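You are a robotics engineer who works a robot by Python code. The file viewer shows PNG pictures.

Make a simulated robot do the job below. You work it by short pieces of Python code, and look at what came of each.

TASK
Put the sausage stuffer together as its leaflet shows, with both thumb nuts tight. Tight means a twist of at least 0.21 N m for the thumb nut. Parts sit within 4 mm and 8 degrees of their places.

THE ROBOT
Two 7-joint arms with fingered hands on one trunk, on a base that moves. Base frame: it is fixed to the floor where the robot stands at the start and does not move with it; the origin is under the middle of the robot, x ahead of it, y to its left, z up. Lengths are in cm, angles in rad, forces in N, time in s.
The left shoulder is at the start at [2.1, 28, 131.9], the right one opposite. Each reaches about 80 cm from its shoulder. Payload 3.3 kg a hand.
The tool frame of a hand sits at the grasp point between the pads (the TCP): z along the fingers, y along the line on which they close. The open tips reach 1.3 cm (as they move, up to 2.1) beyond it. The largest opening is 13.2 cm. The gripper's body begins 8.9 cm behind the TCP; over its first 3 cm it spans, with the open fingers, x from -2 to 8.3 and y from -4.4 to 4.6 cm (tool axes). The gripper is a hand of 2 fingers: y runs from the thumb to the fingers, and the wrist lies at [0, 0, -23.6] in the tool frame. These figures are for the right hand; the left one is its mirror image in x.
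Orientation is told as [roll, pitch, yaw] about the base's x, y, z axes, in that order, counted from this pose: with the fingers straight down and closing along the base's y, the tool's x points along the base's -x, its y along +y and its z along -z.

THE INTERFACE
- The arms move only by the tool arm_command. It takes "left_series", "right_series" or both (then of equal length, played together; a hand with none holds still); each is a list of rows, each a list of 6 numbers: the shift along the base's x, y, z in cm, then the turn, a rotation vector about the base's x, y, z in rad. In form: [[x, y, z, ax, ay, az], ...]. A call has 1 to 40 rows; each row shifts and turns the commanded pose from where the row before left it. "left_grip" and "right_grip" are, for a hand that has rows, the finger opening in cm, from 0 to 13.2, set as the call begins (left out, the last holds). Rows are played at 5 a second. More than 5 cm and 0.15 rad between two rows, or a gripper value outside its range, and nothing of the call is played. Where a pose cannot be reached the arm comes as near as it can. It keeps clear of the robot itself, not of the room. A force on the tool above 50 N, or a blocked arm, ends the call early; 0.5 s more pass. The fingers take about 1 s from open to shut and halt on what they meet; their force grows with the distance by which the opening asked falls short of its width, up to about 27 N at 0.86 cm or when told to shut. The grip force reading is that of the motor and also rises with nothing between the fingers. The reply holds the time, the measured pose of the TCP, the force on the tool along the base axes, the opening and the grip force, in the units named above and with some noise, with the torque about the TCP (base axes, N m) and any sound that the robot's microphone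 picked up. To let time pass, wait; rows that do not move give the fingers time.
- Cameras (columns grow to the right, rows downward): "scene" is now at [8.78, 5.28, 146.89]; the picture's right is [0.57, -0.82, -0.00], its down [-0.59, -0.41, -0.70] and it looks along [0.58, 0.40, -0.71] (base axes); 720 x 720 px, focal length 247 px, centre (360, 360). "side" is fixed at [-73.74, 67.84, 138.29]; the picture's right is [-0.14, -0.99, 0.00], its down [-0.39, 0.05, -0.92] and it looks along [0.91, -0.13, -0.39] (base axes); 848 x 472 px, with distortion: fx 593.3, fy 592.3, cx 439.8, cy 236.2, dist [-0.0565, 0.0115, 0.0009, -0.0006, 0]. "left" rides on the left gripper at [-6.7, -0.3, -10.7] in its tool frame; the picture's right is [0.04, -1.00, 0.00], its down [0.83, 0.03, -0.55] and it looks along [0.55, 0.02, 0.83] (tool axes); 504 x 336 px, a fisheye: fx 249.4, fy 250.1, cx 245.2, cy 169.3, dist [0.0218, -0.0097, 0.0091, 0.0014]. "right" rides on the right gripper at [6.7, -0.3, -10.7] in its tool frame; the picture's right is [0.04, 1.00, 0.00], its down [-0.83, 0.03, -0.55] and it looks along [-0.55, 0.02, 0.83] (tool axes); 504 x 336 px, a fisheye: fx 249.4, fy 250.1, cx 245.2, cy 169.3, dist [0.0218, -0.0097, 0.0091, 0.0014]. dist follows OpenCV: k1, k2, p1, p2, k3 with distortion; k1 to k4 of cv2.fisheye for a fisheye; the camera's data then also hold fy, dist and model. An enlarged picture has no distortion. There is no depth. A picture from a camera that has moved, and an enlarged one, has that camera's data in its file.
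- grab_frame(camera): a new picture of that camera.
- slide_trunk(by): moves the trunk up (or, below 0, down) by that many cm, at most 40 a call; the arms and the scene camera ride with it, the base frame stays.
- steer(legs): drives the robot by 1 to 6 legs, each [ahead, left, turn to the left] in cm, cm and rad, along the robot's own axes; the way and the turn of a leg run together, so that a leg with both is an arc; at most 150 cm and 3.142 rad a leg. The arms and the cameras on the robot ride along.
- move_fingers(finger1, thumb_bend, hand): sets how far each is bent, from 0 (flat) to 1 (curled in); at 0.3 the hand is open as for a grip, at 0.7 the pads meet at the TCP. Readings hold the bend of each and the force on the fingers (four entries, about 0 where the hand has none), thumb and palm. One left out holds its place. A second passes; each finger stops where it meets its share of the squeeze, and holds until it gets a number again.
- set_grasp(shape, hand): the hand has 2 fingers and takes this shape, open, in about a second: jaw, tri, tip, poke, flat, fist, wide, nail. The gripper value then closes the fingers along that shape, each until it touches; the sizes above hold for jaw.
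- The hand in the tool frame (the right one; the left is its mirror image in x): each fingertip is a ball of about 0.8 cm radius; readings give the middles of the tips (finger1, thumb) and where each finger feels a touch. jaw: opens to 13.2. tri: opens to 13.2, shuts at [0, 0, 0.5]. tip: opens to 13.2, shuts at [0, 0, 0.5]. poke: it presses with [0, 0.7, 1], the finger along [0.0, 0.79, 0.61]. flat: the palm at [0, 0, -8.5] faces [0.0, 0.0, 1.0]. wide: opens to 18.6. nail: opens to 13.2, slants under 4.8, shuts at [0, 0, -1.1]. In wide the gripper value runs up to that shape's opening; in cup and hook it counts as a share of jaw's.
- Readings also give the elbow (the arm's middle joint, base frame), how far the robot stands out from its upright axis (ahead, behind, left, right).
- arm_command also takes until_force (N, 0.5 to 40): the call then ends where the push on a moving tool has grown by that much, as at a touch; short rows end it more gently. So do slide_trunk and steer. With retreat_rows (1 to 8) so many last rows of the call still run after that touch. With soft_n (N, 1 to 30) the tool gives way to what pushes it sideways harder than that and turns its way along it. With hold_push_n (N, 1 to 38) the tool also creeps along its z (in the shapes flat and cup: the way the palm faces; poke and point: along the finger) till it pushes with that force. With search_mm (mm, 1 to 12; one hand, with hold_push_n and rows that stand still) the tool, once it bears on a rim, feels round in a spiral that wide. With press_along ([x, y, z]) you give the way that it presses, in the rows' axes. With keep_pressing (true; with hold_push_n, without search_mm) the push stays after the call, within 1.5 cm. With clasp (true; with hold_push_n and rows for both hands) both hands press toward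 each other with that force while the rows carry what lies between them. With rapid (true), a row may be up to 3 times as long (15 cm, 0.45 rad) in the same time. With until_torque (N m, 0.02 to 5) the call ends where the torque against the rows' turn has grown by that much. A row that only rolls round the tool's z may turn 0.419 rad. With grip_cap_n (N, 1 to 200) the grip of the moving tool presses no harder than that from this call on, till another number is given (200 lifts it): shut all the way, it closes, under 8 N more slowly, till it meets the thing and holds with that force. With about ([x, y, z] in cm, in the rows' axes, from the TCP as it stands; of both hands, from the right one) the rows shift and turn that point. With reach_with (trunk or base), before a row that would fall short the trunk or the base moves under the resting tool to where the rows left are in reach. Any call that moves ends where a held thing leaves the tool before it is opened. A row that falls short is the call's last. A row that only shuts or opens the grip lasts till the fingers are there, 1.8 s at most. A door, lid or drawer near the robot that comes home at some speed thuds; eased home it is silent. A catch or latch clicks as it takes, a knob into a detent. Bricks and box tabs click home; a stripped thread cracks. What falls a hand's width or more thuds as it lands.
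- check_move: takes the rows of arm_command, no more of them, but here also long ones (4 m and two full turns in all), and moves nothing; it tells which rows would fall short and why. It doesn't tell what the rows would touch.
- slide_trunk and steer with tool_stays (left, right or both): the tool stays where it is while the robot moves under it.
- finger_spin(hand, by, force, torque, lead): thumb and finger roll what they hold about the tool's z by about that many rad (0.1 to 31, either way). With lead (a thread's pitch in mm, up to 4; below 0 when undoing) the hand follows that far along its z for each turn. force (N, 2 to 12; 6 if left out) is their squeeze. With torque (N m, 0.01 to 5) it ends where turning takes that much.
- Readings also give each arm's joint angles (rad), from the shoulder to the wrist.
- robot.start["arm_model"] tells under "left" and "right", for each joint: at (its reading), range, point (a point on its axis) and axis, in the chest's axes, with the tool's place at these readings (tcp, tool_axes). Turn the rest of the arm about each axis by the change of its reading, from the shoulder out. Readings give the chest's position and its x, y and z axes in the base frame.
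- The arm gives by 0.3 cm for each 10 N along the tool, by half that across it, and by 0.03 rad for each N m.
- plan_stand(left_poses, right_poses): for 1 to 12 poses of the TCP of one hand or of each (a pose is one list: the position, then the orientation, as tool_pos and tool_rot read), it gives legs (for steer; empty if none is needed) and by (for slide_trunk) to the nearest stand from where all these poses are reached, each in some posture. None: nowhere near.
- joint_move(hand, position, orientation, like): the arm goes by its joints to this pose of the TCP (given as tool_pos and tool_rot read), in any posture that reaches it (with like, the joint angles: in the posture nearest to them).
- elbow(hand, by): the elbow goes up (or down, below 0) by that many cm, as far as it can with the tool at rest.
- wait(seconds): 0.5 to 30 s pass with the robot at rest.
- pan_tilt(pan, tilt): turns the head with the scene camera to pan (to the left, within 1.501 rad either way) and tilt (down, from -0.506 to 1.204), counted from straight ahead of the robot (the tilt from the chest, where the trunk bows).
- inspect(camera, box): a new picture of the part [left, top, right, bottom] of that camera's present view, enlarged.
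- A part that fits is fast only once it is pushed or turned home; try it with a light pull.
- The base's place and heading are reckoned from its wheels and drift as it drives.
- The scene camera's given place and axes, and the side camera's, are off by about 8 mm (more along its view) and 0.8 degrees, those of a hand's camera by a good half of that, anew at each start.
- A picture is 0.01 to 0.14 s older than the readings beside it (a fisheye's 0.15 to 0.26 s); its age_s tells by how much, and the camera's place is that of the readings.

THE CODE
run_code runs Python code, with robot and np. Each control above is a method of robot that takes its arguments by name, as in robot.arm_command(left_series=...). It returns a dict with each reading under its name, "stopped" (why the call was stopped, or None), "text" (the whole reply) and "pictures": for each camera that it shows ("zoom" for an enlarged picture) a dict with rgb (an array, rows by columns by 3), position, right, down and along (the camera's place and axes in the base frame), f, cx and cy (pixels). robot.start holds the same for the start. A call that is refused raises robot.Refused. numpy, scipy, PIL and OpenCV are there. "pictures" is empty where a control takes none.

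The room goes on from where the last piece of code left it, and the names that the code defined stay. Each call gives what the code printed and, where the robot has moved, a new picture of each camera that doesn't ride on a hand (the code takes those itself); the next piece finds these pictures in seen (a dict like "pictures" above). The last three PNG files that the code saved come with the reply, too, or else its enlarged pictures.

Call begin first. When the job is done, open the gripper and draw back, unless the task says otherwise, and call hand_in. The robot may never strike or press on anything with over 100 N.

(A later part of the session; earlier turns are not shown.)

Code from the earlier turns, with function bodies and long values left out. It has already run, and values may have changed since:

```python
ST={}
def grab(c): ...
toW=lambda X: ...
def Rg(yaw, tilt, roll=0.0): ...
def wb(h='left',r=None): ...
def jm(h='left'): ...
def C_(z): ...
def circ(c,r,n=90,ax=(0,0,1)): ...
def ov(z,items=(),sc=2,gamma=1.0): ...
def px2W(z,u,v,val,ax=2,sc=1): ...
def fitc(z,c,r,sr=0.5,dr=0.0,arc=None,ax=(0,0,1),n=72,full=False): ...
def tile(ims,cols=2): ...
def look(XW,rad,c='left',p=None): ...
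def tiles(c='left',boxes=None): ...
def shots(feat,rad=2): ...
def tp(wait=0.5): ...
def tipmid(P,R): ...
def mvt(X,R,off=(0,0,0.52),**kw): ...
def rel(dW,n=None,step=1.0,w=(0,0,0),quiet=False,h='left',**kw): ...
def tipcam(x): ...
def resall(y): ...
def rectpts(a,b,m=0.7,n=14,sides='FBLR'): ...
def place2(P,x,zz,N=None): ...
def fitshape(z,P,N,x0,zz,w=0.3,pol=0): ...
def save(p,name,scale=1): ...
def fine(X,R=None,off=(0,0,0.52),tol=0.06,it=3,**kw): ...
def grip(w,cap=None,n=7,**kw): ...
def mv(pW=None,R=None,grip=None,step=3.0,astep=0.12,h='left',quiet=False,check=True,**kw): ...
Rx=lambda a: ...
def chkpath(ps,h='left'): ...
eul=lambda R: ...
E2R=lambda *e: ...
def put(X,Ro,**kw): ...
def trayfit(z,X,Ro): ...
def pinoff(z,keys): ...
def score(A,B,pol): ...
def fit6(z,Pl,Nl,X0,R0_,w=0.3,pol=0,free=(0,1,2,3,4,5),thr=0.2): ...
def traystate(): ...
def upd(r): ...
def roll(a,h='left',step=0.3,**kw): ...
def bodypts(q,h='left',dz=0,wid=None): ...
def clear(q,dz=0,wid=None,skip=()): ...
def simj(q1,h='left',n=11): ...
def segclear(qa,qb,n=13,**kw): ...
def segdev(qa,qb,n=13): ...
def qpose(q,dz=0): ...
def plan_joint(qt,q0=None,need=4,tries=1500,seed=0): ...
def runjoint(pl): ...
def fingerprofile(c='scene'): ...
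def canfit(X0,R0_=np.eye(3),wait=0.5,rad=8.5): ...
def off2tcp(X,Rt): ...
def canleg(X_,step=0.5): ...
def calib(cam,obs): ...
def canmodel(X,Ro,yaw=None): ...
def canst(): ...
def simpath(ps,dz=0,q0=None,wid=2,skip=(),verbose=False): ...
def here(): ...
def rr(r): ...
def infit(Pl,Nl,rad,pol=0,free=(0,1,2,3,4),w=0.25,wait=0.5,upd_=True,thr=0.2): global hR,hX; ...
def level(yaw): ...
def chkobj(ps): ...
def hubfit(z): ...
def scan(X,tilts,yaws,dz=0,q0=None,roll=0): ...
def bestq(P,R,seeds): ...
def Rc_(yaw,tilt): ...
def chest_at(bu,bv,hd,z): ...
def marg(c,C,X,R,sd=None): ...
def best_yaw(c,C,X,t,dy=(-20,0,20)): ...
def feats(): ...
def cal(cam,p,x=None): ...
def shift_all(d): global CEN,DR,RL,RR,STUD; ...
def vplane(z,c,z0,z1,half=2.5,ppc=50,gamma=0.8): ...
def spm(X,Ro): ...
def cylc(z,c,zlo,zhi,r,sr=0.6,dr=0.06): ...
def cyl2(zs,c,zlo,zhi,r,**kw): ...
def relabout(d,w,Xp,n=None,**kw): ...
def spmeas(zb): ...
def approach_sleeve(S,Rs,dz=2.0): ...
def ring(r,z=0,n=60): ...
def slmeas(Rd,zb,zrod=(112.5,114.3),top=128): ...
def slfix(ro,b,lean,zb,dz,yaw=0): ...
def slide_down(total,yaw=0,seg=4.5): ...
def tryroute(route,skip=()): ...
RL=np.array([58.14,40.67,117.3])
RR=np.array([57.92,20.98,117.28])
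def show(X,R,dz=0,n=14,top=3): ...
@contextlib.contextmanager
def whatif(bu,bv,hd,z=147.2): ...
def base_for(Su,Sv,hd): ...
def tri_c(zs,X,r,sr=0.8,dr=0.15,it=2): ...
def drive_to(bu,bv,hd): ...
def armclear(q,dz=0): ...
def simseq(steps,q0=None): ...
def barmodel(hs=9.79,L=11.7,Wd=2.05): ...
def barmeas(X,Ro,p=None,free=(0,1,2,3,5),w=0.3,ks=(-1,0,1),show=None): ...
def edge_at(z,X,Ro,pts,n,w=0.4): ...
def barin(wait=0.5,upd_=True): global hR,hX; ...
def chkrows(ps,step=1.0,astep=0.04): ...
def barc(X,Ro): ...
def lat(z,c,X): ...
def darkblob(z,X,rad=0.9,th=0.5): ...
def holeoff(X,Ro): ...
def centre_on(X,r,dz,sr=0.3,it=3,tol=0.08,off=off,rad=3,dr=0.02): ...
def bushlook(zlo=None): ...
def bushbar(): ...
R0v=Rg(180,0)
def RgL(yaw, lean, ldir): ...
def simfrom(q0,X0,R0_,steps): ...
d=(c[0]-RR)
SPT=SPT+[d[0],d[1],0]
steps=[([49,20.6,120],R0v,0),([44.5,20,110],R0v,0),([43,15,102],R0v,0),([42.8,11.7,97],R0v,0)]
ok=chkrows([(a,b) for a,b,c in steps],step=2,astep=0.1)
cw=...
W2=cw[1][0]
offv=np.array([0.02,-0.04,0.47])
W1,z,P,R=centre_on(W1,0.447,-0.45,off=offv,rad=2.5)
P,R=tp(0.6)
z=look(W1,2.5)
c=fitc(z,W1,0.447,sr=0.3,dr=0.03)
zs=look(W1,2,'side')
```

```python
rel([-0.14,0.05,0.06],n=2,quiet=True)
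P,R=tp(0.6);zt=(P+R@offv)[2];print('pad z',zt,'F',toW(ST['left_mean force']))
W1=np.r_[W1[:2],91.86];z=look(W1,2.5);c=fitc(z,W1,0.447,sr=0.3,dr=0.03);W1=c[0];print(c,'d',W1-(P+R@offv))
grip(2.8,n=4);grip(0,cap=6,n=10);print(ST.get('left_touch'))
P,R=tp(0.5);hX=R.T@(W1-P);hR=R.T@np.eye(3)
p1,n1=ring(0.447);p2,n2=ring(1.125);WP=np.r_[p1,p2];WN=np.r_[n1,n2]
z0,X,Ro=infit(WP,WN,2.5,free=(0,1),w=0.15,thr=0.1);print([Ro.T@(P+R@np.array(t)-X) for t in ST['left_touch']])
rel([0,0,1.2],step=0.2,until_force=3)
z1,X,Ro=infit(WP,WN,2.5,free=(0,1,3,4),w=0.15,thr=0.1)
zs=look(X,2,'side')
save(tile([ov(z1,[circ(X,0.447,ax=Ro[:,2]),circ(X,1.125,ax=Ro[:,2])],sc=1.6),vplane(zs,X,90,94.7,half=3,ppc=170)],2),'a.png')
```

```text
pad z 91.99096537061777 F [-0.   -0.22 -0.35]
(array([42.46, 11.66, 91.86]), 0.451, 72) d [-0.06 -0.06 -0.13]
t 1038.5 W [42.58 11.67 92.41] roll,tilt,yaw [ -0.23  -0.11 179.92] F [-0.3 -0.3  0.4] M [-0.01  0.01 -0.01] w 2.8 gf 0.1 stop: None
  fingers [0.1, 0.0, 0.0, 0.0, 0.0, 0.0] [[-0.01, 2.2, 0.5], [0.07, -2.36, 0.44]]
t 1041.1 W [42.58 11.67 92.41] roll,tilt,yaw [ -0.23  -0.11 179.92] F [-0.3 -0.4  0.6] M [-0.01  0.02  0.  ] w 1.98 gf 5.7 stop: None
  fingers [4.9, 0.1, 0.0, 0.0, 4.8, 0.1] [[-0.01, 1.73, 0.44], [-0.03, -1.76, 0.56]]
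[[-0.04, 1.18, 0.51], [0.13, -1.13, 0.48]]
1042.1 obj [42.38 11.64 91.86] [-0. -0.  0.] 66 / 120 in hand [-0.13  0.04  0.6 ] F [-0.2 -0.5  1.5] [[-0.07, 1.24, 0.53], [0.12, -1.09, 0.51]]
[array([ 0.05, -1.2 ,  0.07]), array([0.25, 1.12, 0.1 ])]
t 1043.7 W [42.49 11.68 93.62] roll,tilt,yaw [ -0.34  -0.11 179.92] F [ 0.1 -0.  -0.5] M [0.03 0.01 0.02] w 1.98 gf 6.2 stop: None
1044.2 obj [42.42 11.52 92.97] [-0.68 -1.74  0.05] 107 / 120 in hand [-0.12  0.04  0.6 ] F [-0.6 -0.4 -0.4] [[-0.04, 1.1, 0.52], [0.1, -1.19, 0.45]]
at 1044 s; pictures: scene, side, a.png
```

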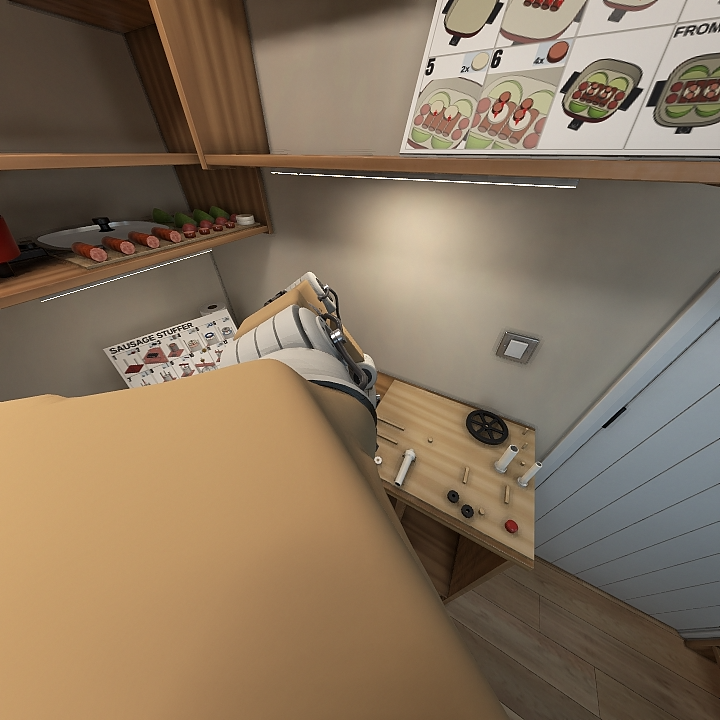

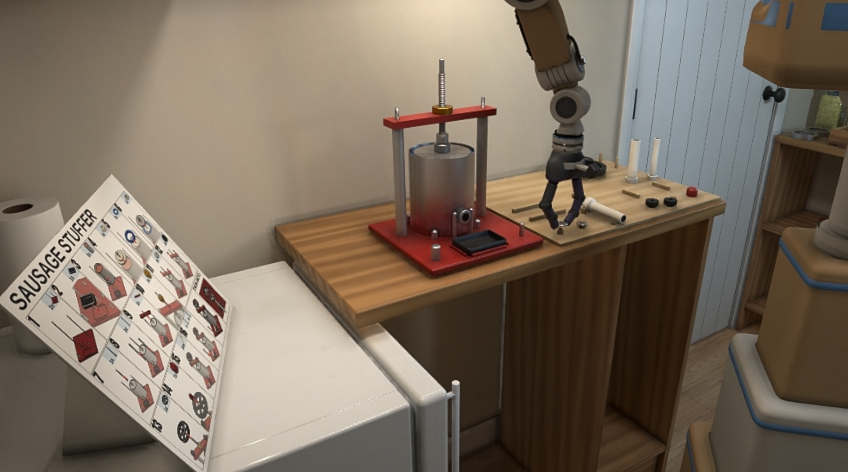

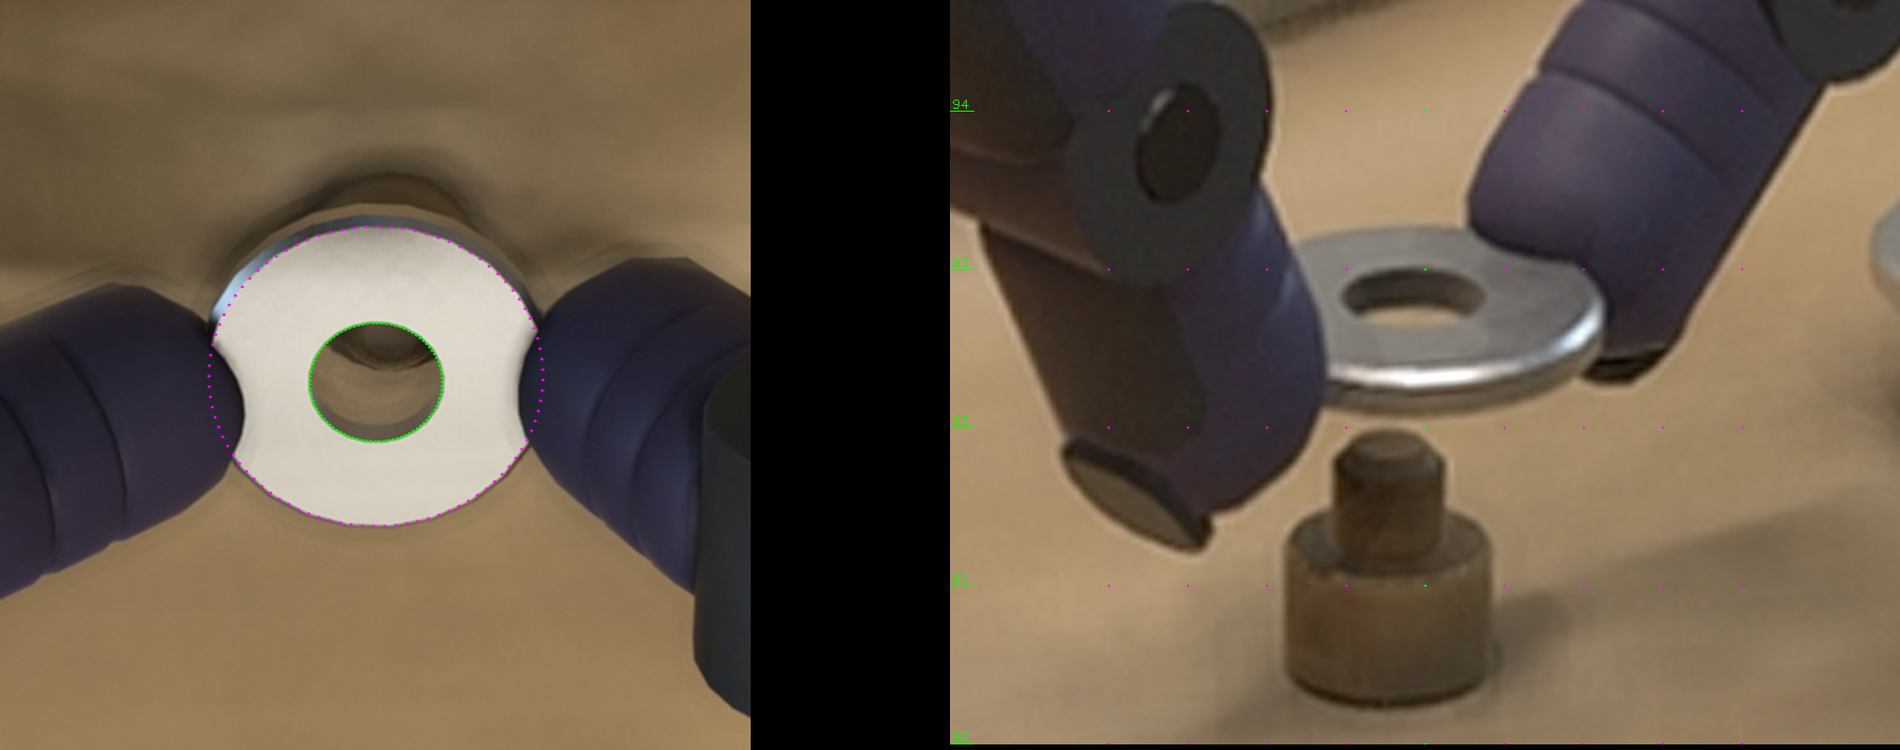

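```python
wb('left');jm()
r=rel([0,0,2.0],step=0.5)
P,R=tp(0.5);z=look(P+R@hX,2.5);
save(ov(z,[WP@(R@hR).T+P+R@hX],sc=1),'a.png') if False else None
chkrows([((42.8,11.7,97),R0v),((43,15,102),R0v),((44.5,20,110),R0v),((49,20.6,120),R0v)])
```

```text
t 1044.2 W [42.48 11.67 93.61] roll,tilt,yaw [ -0.23  -0.11 179.92] F [-0.6 -0.4 -0.4] M [-0.01 -0.02 -0.02] w 1.98 gf 6.0 stop: None
q [ 0.47  1.37 -1.5   1.8  -0.59 -0.37  1.02] margin [1.62 1.19 1.07 0.72 0.88 1.64 1.98] elbow [ 41.53  23.91 140.47] chest z 147.72
t 1045.4 W [42.39 11.6  95.42] roll,tilt,yaw [ -0.23  -0.11 179.92] F [-0.   0.4  0.4] M [-0.   -0.03  0.01] w 1.98 gf 6.5 stop: None
29 rows: every row is in reach
at 1046 s; pictures: scene, side, 2158_zoom.png
```

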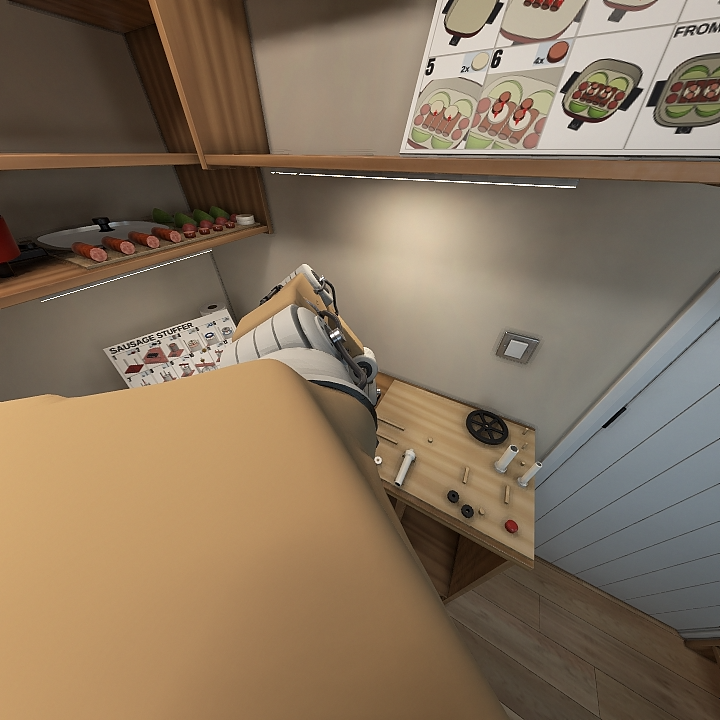

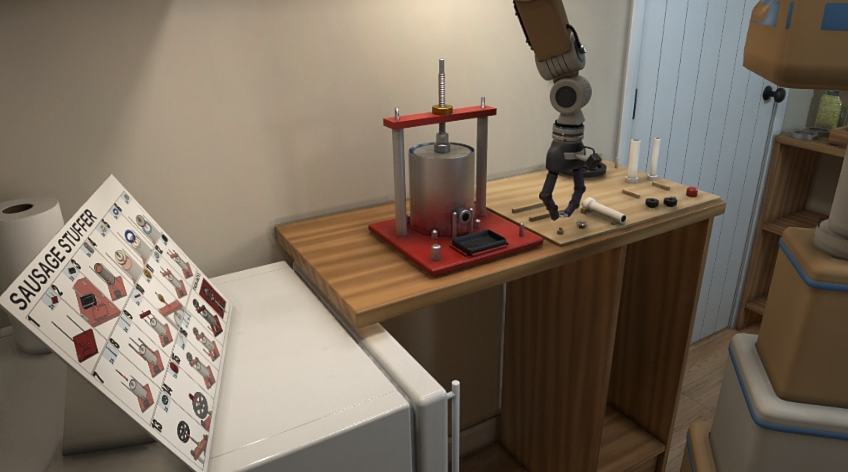

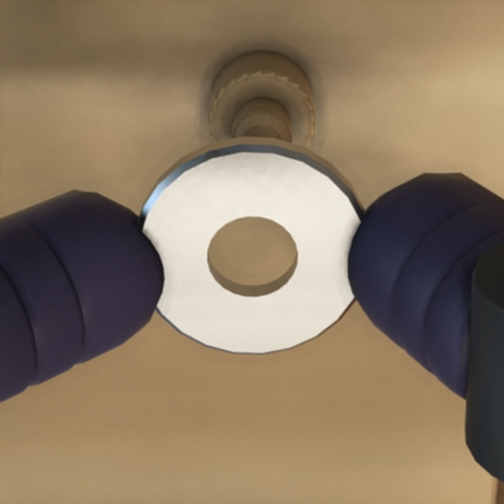

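```python
for X in [(42.8,11.7,97),(43,15,102),(44.5,20,110)]:
    mv(np.array(X,float),R0v,step=1.0,astep=0.04);jm()
```

```text
t 1046.5 W [42.93 11.56 97.17] roll,tilt,yaw [   0.4     0.11 -179.62] F [-0.1 -1.2 -0.7] M [ 0.    0.   -0.02] w 1.98 gf 6.2 stop: None
q [ 0.51  1.48 -1.46  1.91 -0.66 -0.35  1.06] margin [1.66 1.09 1.1  0.61 0.81 1.66 1.94] elbow [ 41.24  25.34 143.18] chest z 147.72
t 1048.4 W [ 43.11  15.18 101.83] roll,tilt,yaw [ -0.23  -0.   179.98] F [-0.1  0.3 -0.5] M [-0.02  0.01  0.02] w 1.98 gf 6.0 stop: None
q [ 0.51  1.67 -1.44  2.04 -0.67 -0.29  1.04] margin [1.66 0.89 1.13 0.47 0.79 1.72 1.96] elbow [ 40.    27.52 148.09] chest z 147.72
t 1051.1 W [ 44.43  19.89 110.05] roll,tilt,yaw [  0.17  -0.23 179.86] F [-0.2 -0.1  0.7] M [ 0.   -0.02  0.02] w 1.83 gf 5.9 stop: None
q [ 0.54  1.99 -1.39  2.13 -0.7  -0.06  0.95] margin [1.69 0.57 1.18 0.38 0.76 1.94 2.05] elbow [ 35.49  29.57 156.1 ] chest z 147.72
at 1051 s; pictures: scene, side
```

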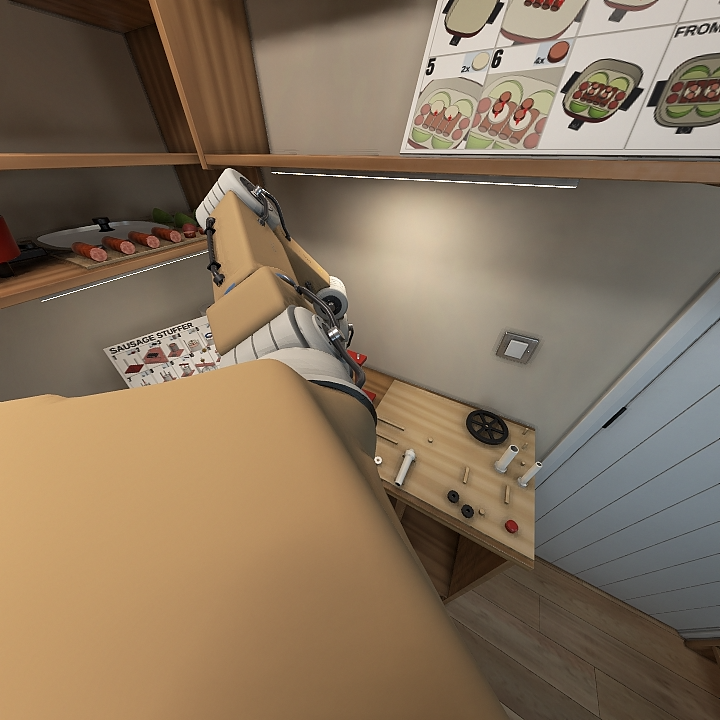

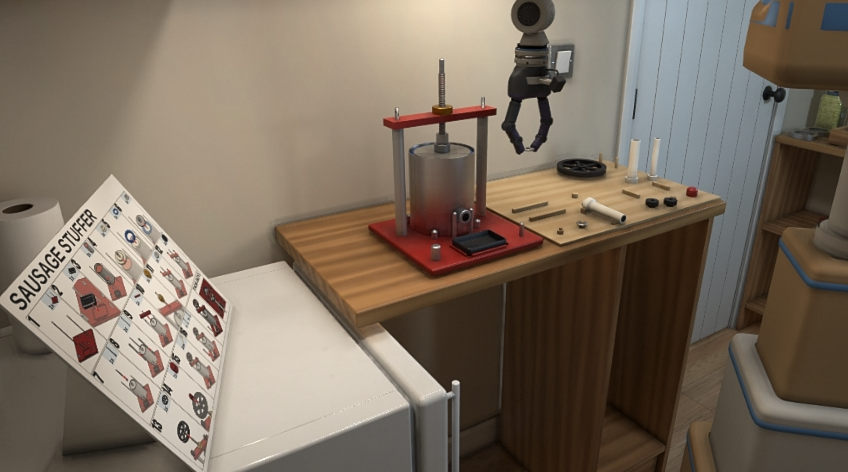

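```python
P,R=tp(0.5);wb('left');z=look(P+R@hX,2.5);zs=look(P+R@hX,3,'side')
save(tile([ov(z,[WP@(R@hR).T+P+R@hX],sc=1.5),ov(zs,[],sc=1)]),'a.png');print(ST.get('left_touch'),ST['left_fingertips'])
```

```text
t 1051.6 W [ 44.44  19.89 110.1 ] roll,tilt,yaw [  0.17  -0.23 179.86] F [-0.  -0.8  0.4] M [ 0.   -0.02 -0.02] w 1.83 gf 6.1 stop: None
[[0.02, 1.19, 0.41], [0.05, -0.96, 0.5]] [[-0.03, 1.83, 0.46], [-0.04, -1.67, 0.45]]
at 1052 s; pictures: scene, side, a.png
```

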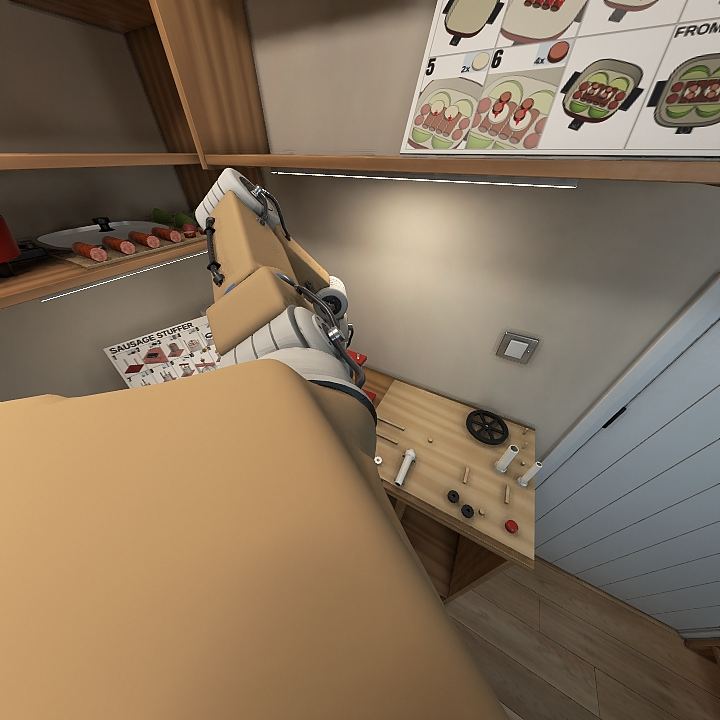

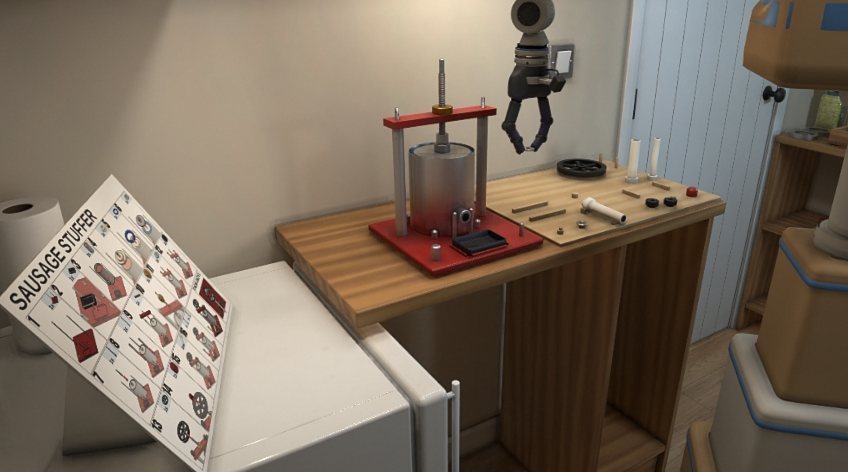

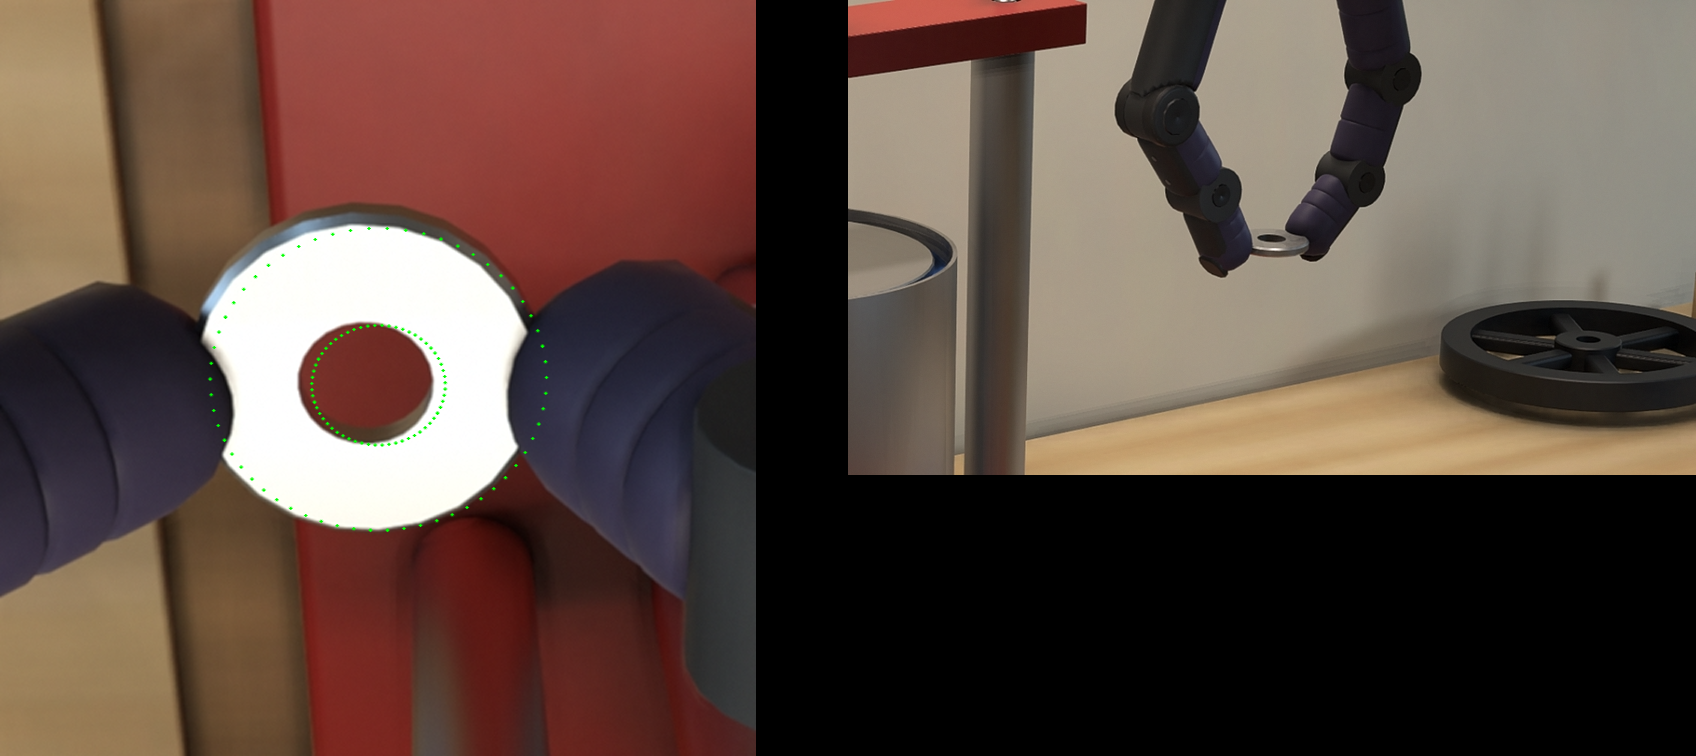

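```python
if chkrows([((49,20.6,119.6),R0v),((57.8,20.7,119.6),R0v)]):
  for X in [(49,20.6,119.6),(53.5,20.7,119.6),(57.7,20.7,119.6)]:
    mv(np.array(X,float),R0v,step=0.9,astep=0.04);jm()
  z,X,Ro=infit(WP,WN,3.0,free=(0,1,2))
  zs=look(X,3,'side')
  save(tile([ov(z,[WP@Ro.T+X,circ(RR,0.29,24)],sc=1.5),ov(zs,[WP@Ro.T+X,circ(RR,0.29,24)],sc=1)]),'a.png')
```

```text
20 rows: every row is in reach
t 1054.4 W [ 48.97  20.65 119.53] roll,tilt,yaw [ -0.17   0.11 179.98] F [ 1.2  0.2 -0.3] M [ 0.01 -0.    0.  ] w 1.81 gf 6.2 stop: None
q [ 0.54  2.14 -1.05  2.04 -0.98  0.24  0.92] margin [1.69 0.43 1.52 0.48 0.48 1.76 2.08] elbow [ 33.44  29.4  160.29] chest z 147.71
t 1056.2 W [ 53.57  20.9  119.66] roll,tilt,yaw [  0.46   0.11 179.92] F [-0.  -0.1  0. ] M [ 0.02  0.01 -0.02] w 1.78 gf 5.6 stop: None
q [ 0.43  2.04 -0.91  1.81 -1.05  0.31  0.82] margin [1.58 0.53 1.65 0.7  0.41 1.69 2.18] elbow [ 35.78  28.05 158.55] chest z 147.71
t 1058.3 W [ 57.5   20.39 119.63] roll,tilt,yaw [ -0.11   0.17 179.98] F [ 0.1 -0.3  0.7] M [-0.01  0.02 -0.01] w 1.81 gf 5.6 stop: None
q [ 0.25  1.93 -0.68  1.58 -1.16  0.34  0.73] margin [1.4  0.64 1.89 0.93 0.31 1.67 2.28] elbow [ 38.45  26.74 156.51] chest z 147.75
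1058.8 obj [ 57.46  20.38 119.05] [-0.57 -1.64  0.01] 16 / 120 in hand [-0.14  0.17  0.51] F [ 0.4  0.4 -0.2] None
at 1059 s; pictures: scene, side, a.png
```

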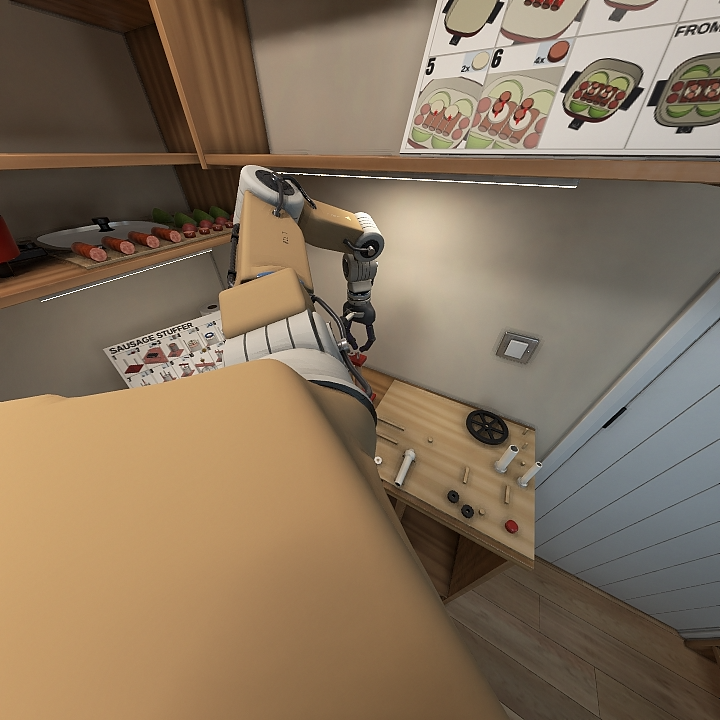

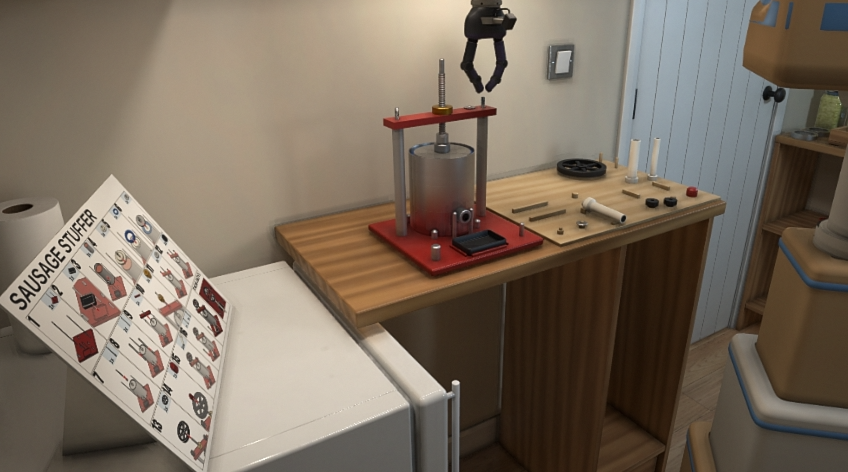

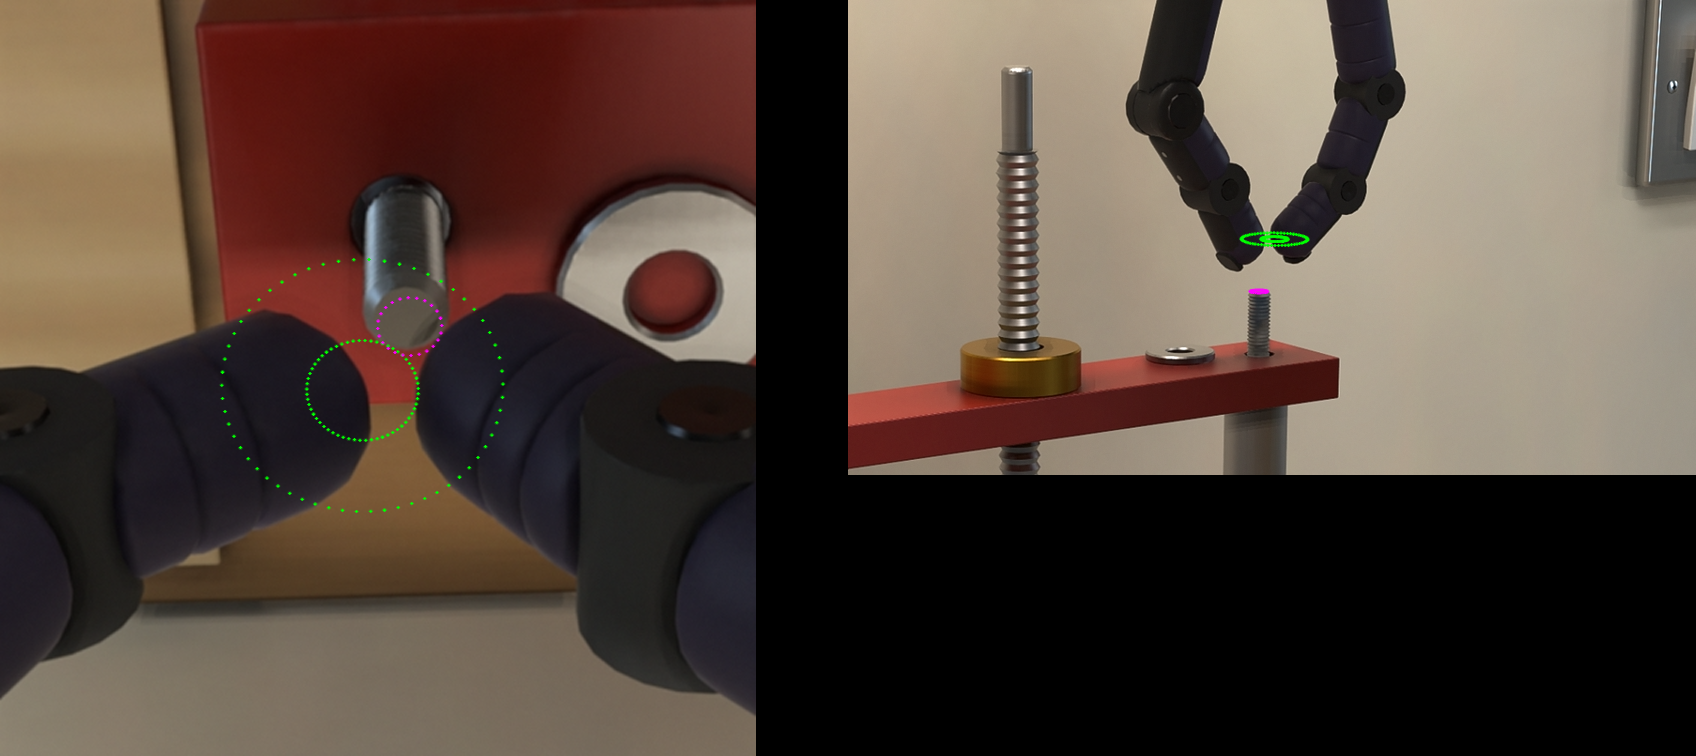

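```python
P,R=tp(0.5);wb('left')
Xg=np.array([57.9,23.3,115.45]);z=look(Xg,3.5);c=fitc(z,Xg,0.447,sr=0.8,dr=0.03);print(c)
cr=fitc(z,RR,0.29,sr=0.3,dr=0.02);print('rod',cr)
zs=look(c[0],3,'side')
save(tile([ov(z,[circ(c[0],0.447,40),circ(c[0],1.125,60),circ(cr[0],0.29,24)],sc=1.5),ov(zs,[circ(c[0],1.125,60),circ(cr[0],0.29,24)],sc=1)]),'a.png')
R270=Rg(270,0)
chkrows([((57.7,21.5,119.8),Rg(225,0)),((57.7,22.5,119.8),R270),((57.7,23.3,115.0),R270)],astep=0.1)
```

```text
t 1059.6 W [ 57.5   20.4  119.64] roll,tilt,yaw [ -0.11   0.17 179.98] F [ 0.1  0.3 -0.4] M [ 0.02 -0.03  0.02] w 0.0 gf 5.9 stop: None
(array([ 58.46,  23.43, 115.45]), 0.458, 56)
rod (array([ 57.6 ,  20.6 , 117.28]), 0.259, 23)
21 rows: every row is in reach
at 1060 s; pictures: scene, side, a.png
```

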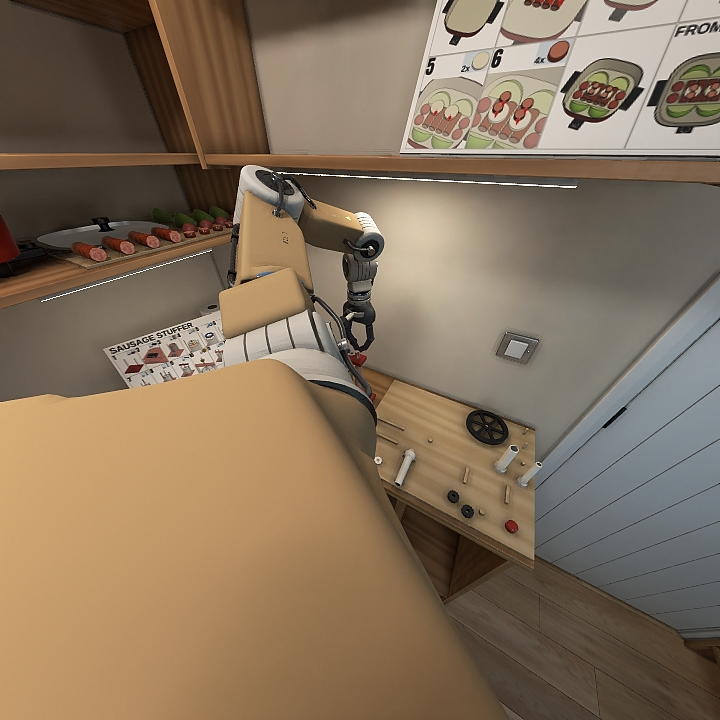

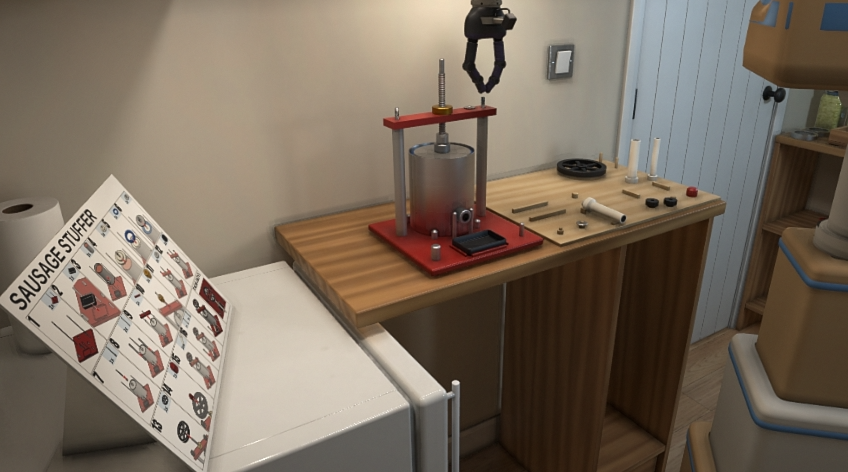

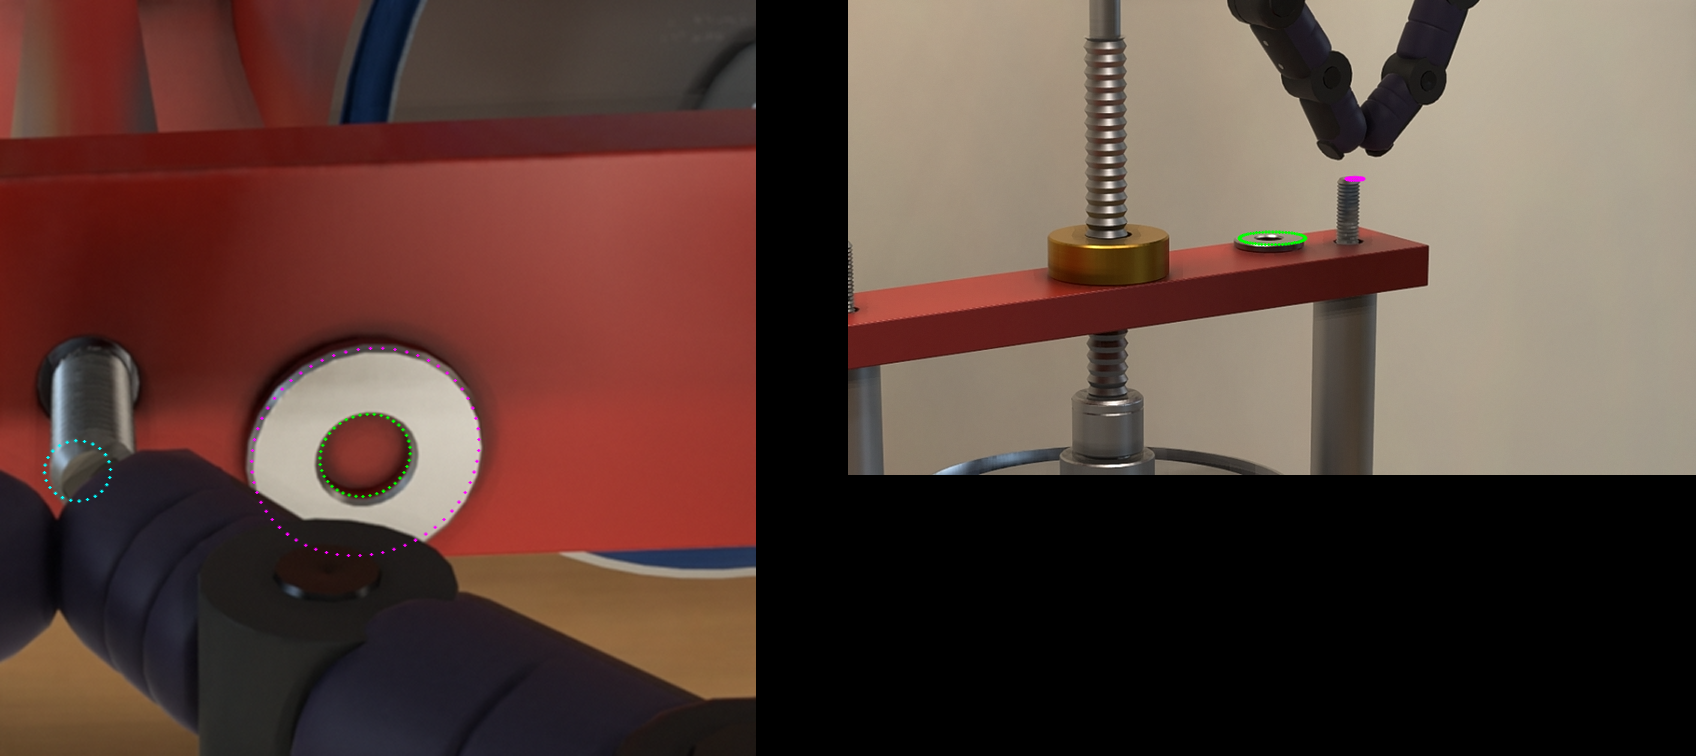

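```python
WX=c[0].copy();R215=Rg(215,0)
mv(np.array([58.0,22.5,120.2]),R215,step=0.8,astep=0.08);jm()
r=upd(robot.set_grasp(shape='nail',hand='left'));print(r['text'][:900])
grip(3.4,cap=200,n=8)
P,R=tp(0.5);z=look(WX,4.5);zs=look(P,3,'side')
save(tile([ov(z,[circ(WX,0.447,40),circ(WX,1.125,60)],sc=1.5),ov(zs,[P,P+R@np.array([0,0,1.0])],sc=1)]),'a.png')
```

```text
t 1060.3 W [ 57.5   20.42 119.6 ] roll,tilt,yaw [  -0.34    0.23 -179.91] F [-0.4  0.6  0.7] M [-0.01  0.04 -0.02] w 0.0 gf 5.7 stop: stopped in row 1 (left hand): the held thing left the tool; the commanded pose is now the measured one
Traceback (most recent call last):
  File "code188", line 2, in <module>
    mv(np.array([58.0,22.5,120.2]),R215,step=0.8,astep=0.08);jm()
    ~~^^^^^^^^^^^^^^^^^^^^^^^^^^^^^^^^^^^^^^^^^^^^^^^^^^^^^^
  File "code42", line 13, in mv
    if r['stopped'] and 'until_force' not in kw: raise Short(r['stopped'])
                                                 ^^^^^^^^^^^^^^^^^^^^^^^^^
Short: stopped in row 1 (left hand): the held thing left the tool; the commanded pose is now the measured one
at 1061 s; pictures: scene, side
```

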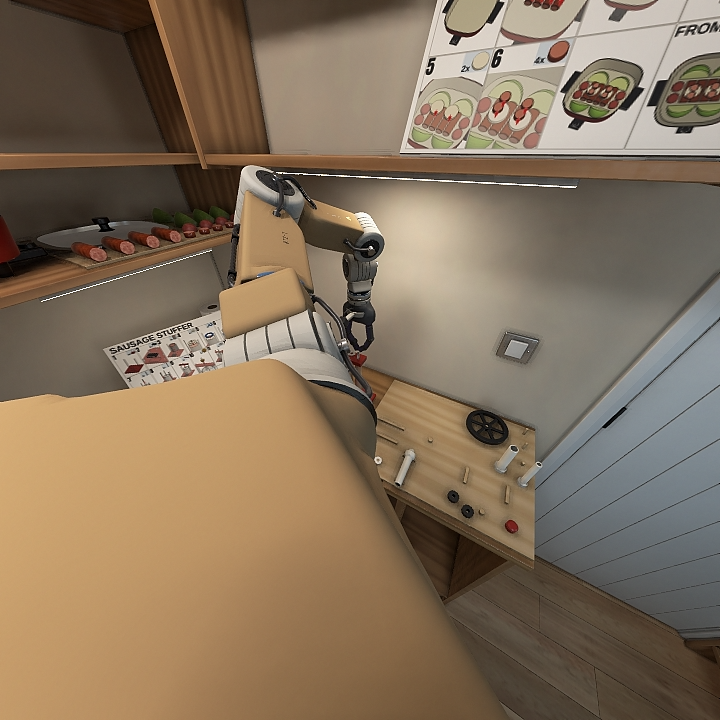

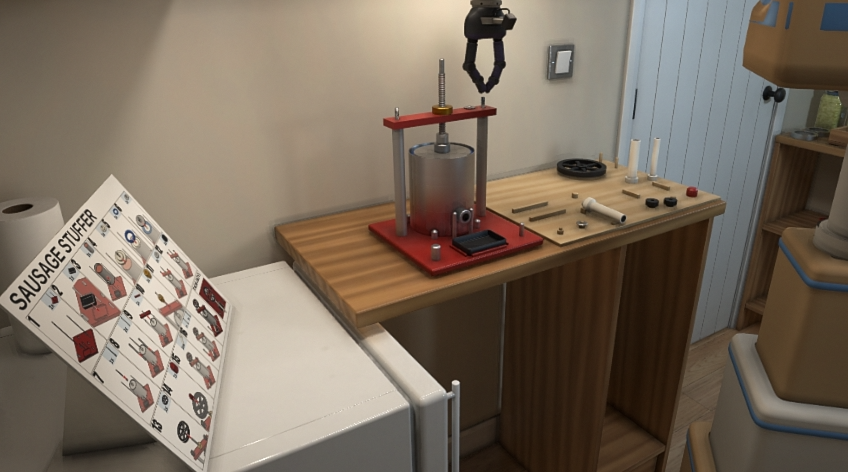

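```python
mv(np.array([58.0,22.5,120.2]),R215,grip=1.0,step=0.8,astep=0.08);jm()
r=upd(robot.set_grasp(shape='nail',hand='left'));print(r['text'][:900])
grip(3.4,cap=200,n=8)
P,R=tp(0.5);z=look(WX,4.5);zs=look(P,3,'side')
save(tile([ov(z,[circ(WX,0.447,40),circ(WX,1.125,60)],sc=1.5),ov(zs,[P,P+R@np.array([0,0,1.0])],sc=1)]),'a.png')
```

```text
t 1065.0 W [ 58.09  22.38 120.15] roll,tilt,yaw [  -0.11   -0.17 -145.42] F [ 0.1 -0.   0.5] M [-0.03  0.01  0.01] w 0.89 gf 0.1 stop: None
q [ 0.35  1.9  -0.73  1.5  -1.24  0.33  1.22] margin [1.5  0.66 1.84 1.02 0.23 1.67 1.78] elbow [ 37.97  27.27 155.66] chest z 147.75
t: 1065.9
left_tool_pos: [43.71, 44.31, 120.15]
left_tool_rot: [-0.004, 0.005, -2.116]
left_ft_force: [0.2, -0.2, -0.9]
left_moment: [-0.05, -0.02, 0.01]
left_width: 12.45
left_grasp_force: 0.0
left_shape: nail
left_bend: [0.31, 0.33]
left_finger forces: [0.0, 0.0, 0.1, 0.1, 0.1, 0.0]
left_fingertips: [[-0.01, 7.24, 0.6], [-0.03, -7.35, 0.49]]
left_joint angles: [0.353, 1.904, -0.726, 1.499, -1.237, 0.332, 1.218]
left_elbow: [23.68, 40.79, 156.01]
right_tool_pos: [19.82, -53.22, 122.87]
right_tool_rot: [0.001, -0.295, -0.371]
right_ft_force: [0.2, 0.1, -0.4]
right_moment: [-0.03, -0.01, 0.0]
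right_width: 13.18
right_grasp_force: 0.1
right_shape: jaw
right_bend: [0.3, 0.3]
right_finger forces: [0.0, 0.0, 0.0, 0.0, 0.1, 0.0]
right_fingertips: [[0.02, 7.36, 0.57], [0.03, -7.38, 0.49]]
right_joint angles: [1.923, 1.052, -1.759, 2.478, -1.459, -0.094, 1.408]
right_elbow: [-1.11, -65.92, 152.9
t 1069.6 W [ 58.06  22.39 120.15] roll,tilt,yaw [  -0.23   -0.29 -145.53] F [ 0.2  0.  -0.5] M [0.01 0.01 0.02] w 3.4 gf 0.1 stop: None
  fingers [0.1, 0.1, 0.1, 0.0, 0.0, 0.0] [[-0.06, 2.45, -1.16], [0.03, -2.53, -1.08]]
at 1070 s; pictures: scene, side, a.png
```

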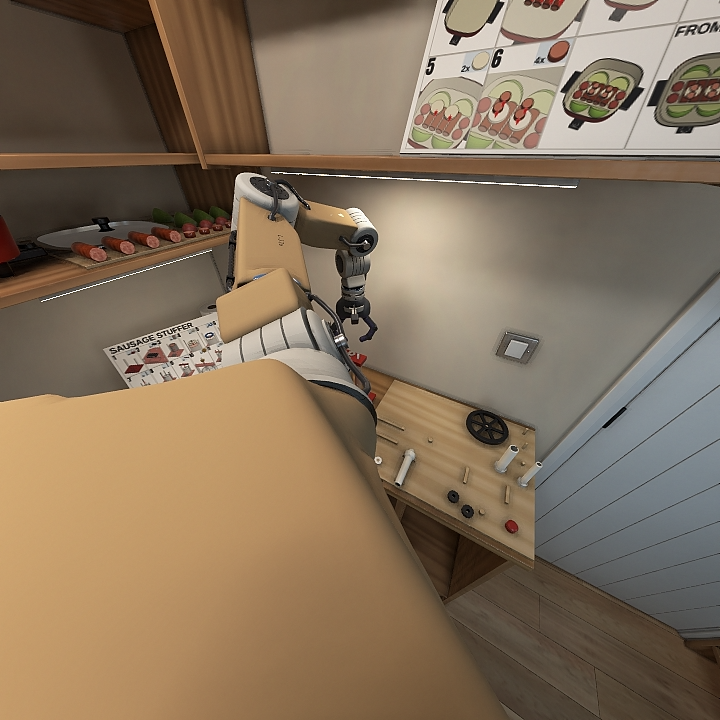

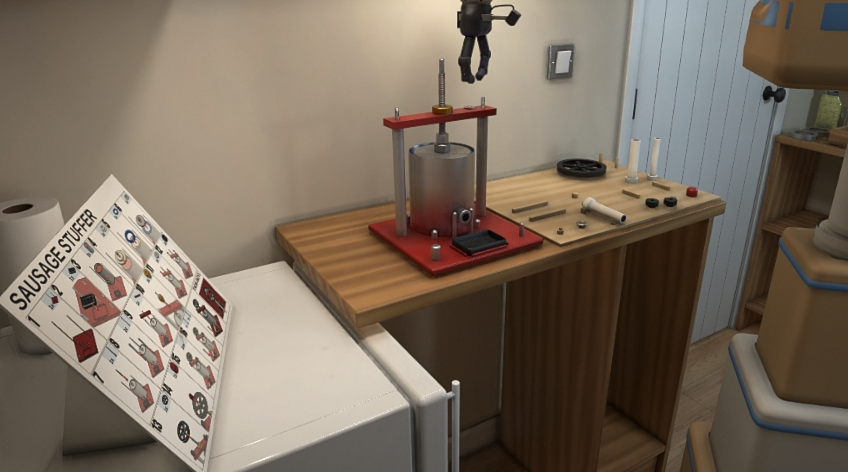

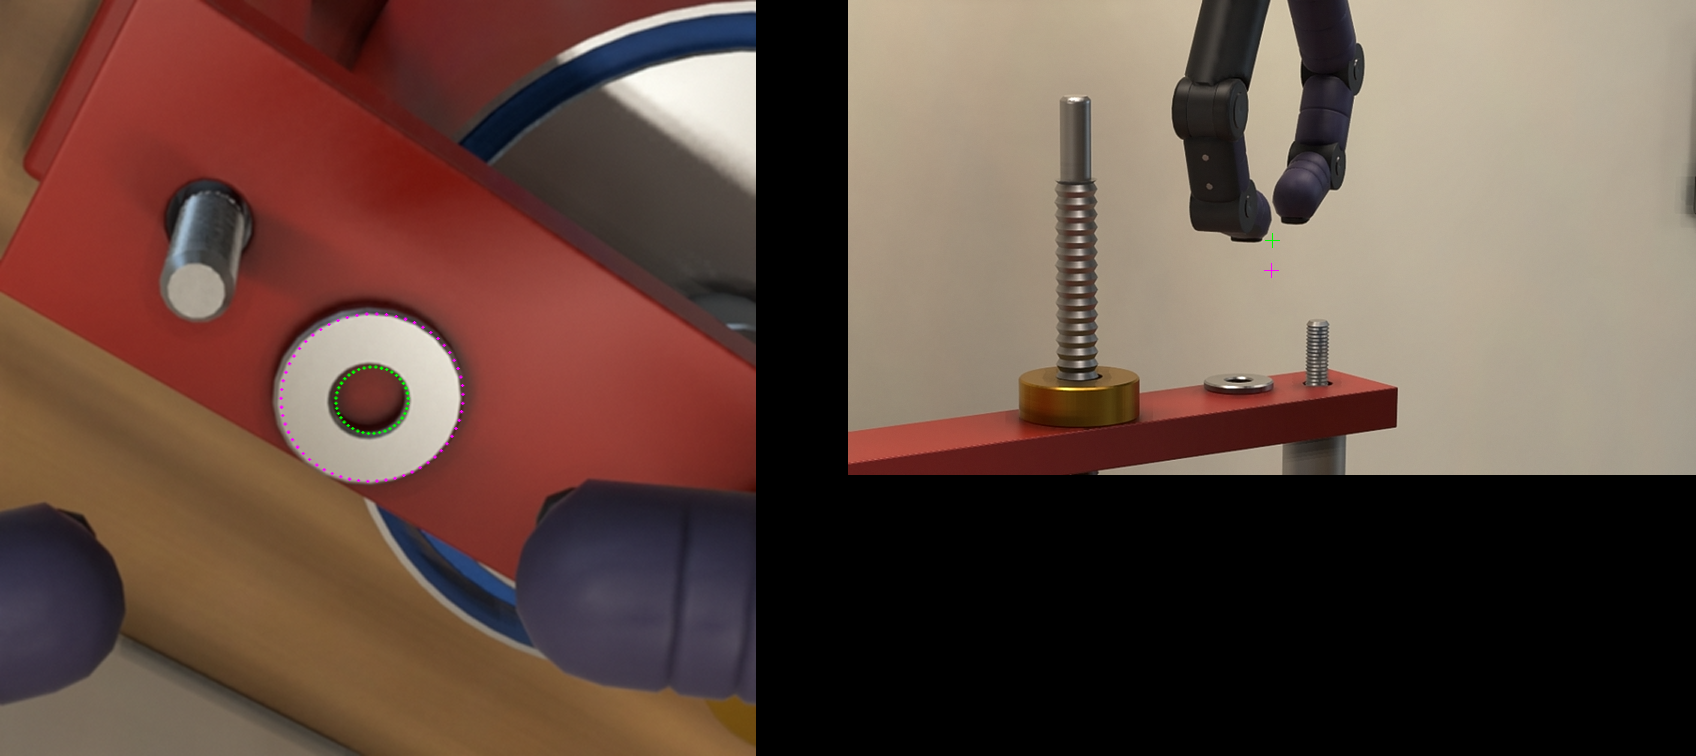

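```python
z1=look(P,3,'scene');zs=look(P+np.array([0,0,0.8]),2,'side')
print(toW(C_(z1)['position']))
T=[P+R@np.array(t) for t in ST['left_fingertips']]
save(tile([ov(z1,[P]+T,sc=1.3,gamma=0.7),ov(zs,[P]+T,sc=1.1,gamma=0.6)]),'a.png')
```

```text
[  5.96  -7.36 163.19]
at 1070 s; pictures: a.png
```

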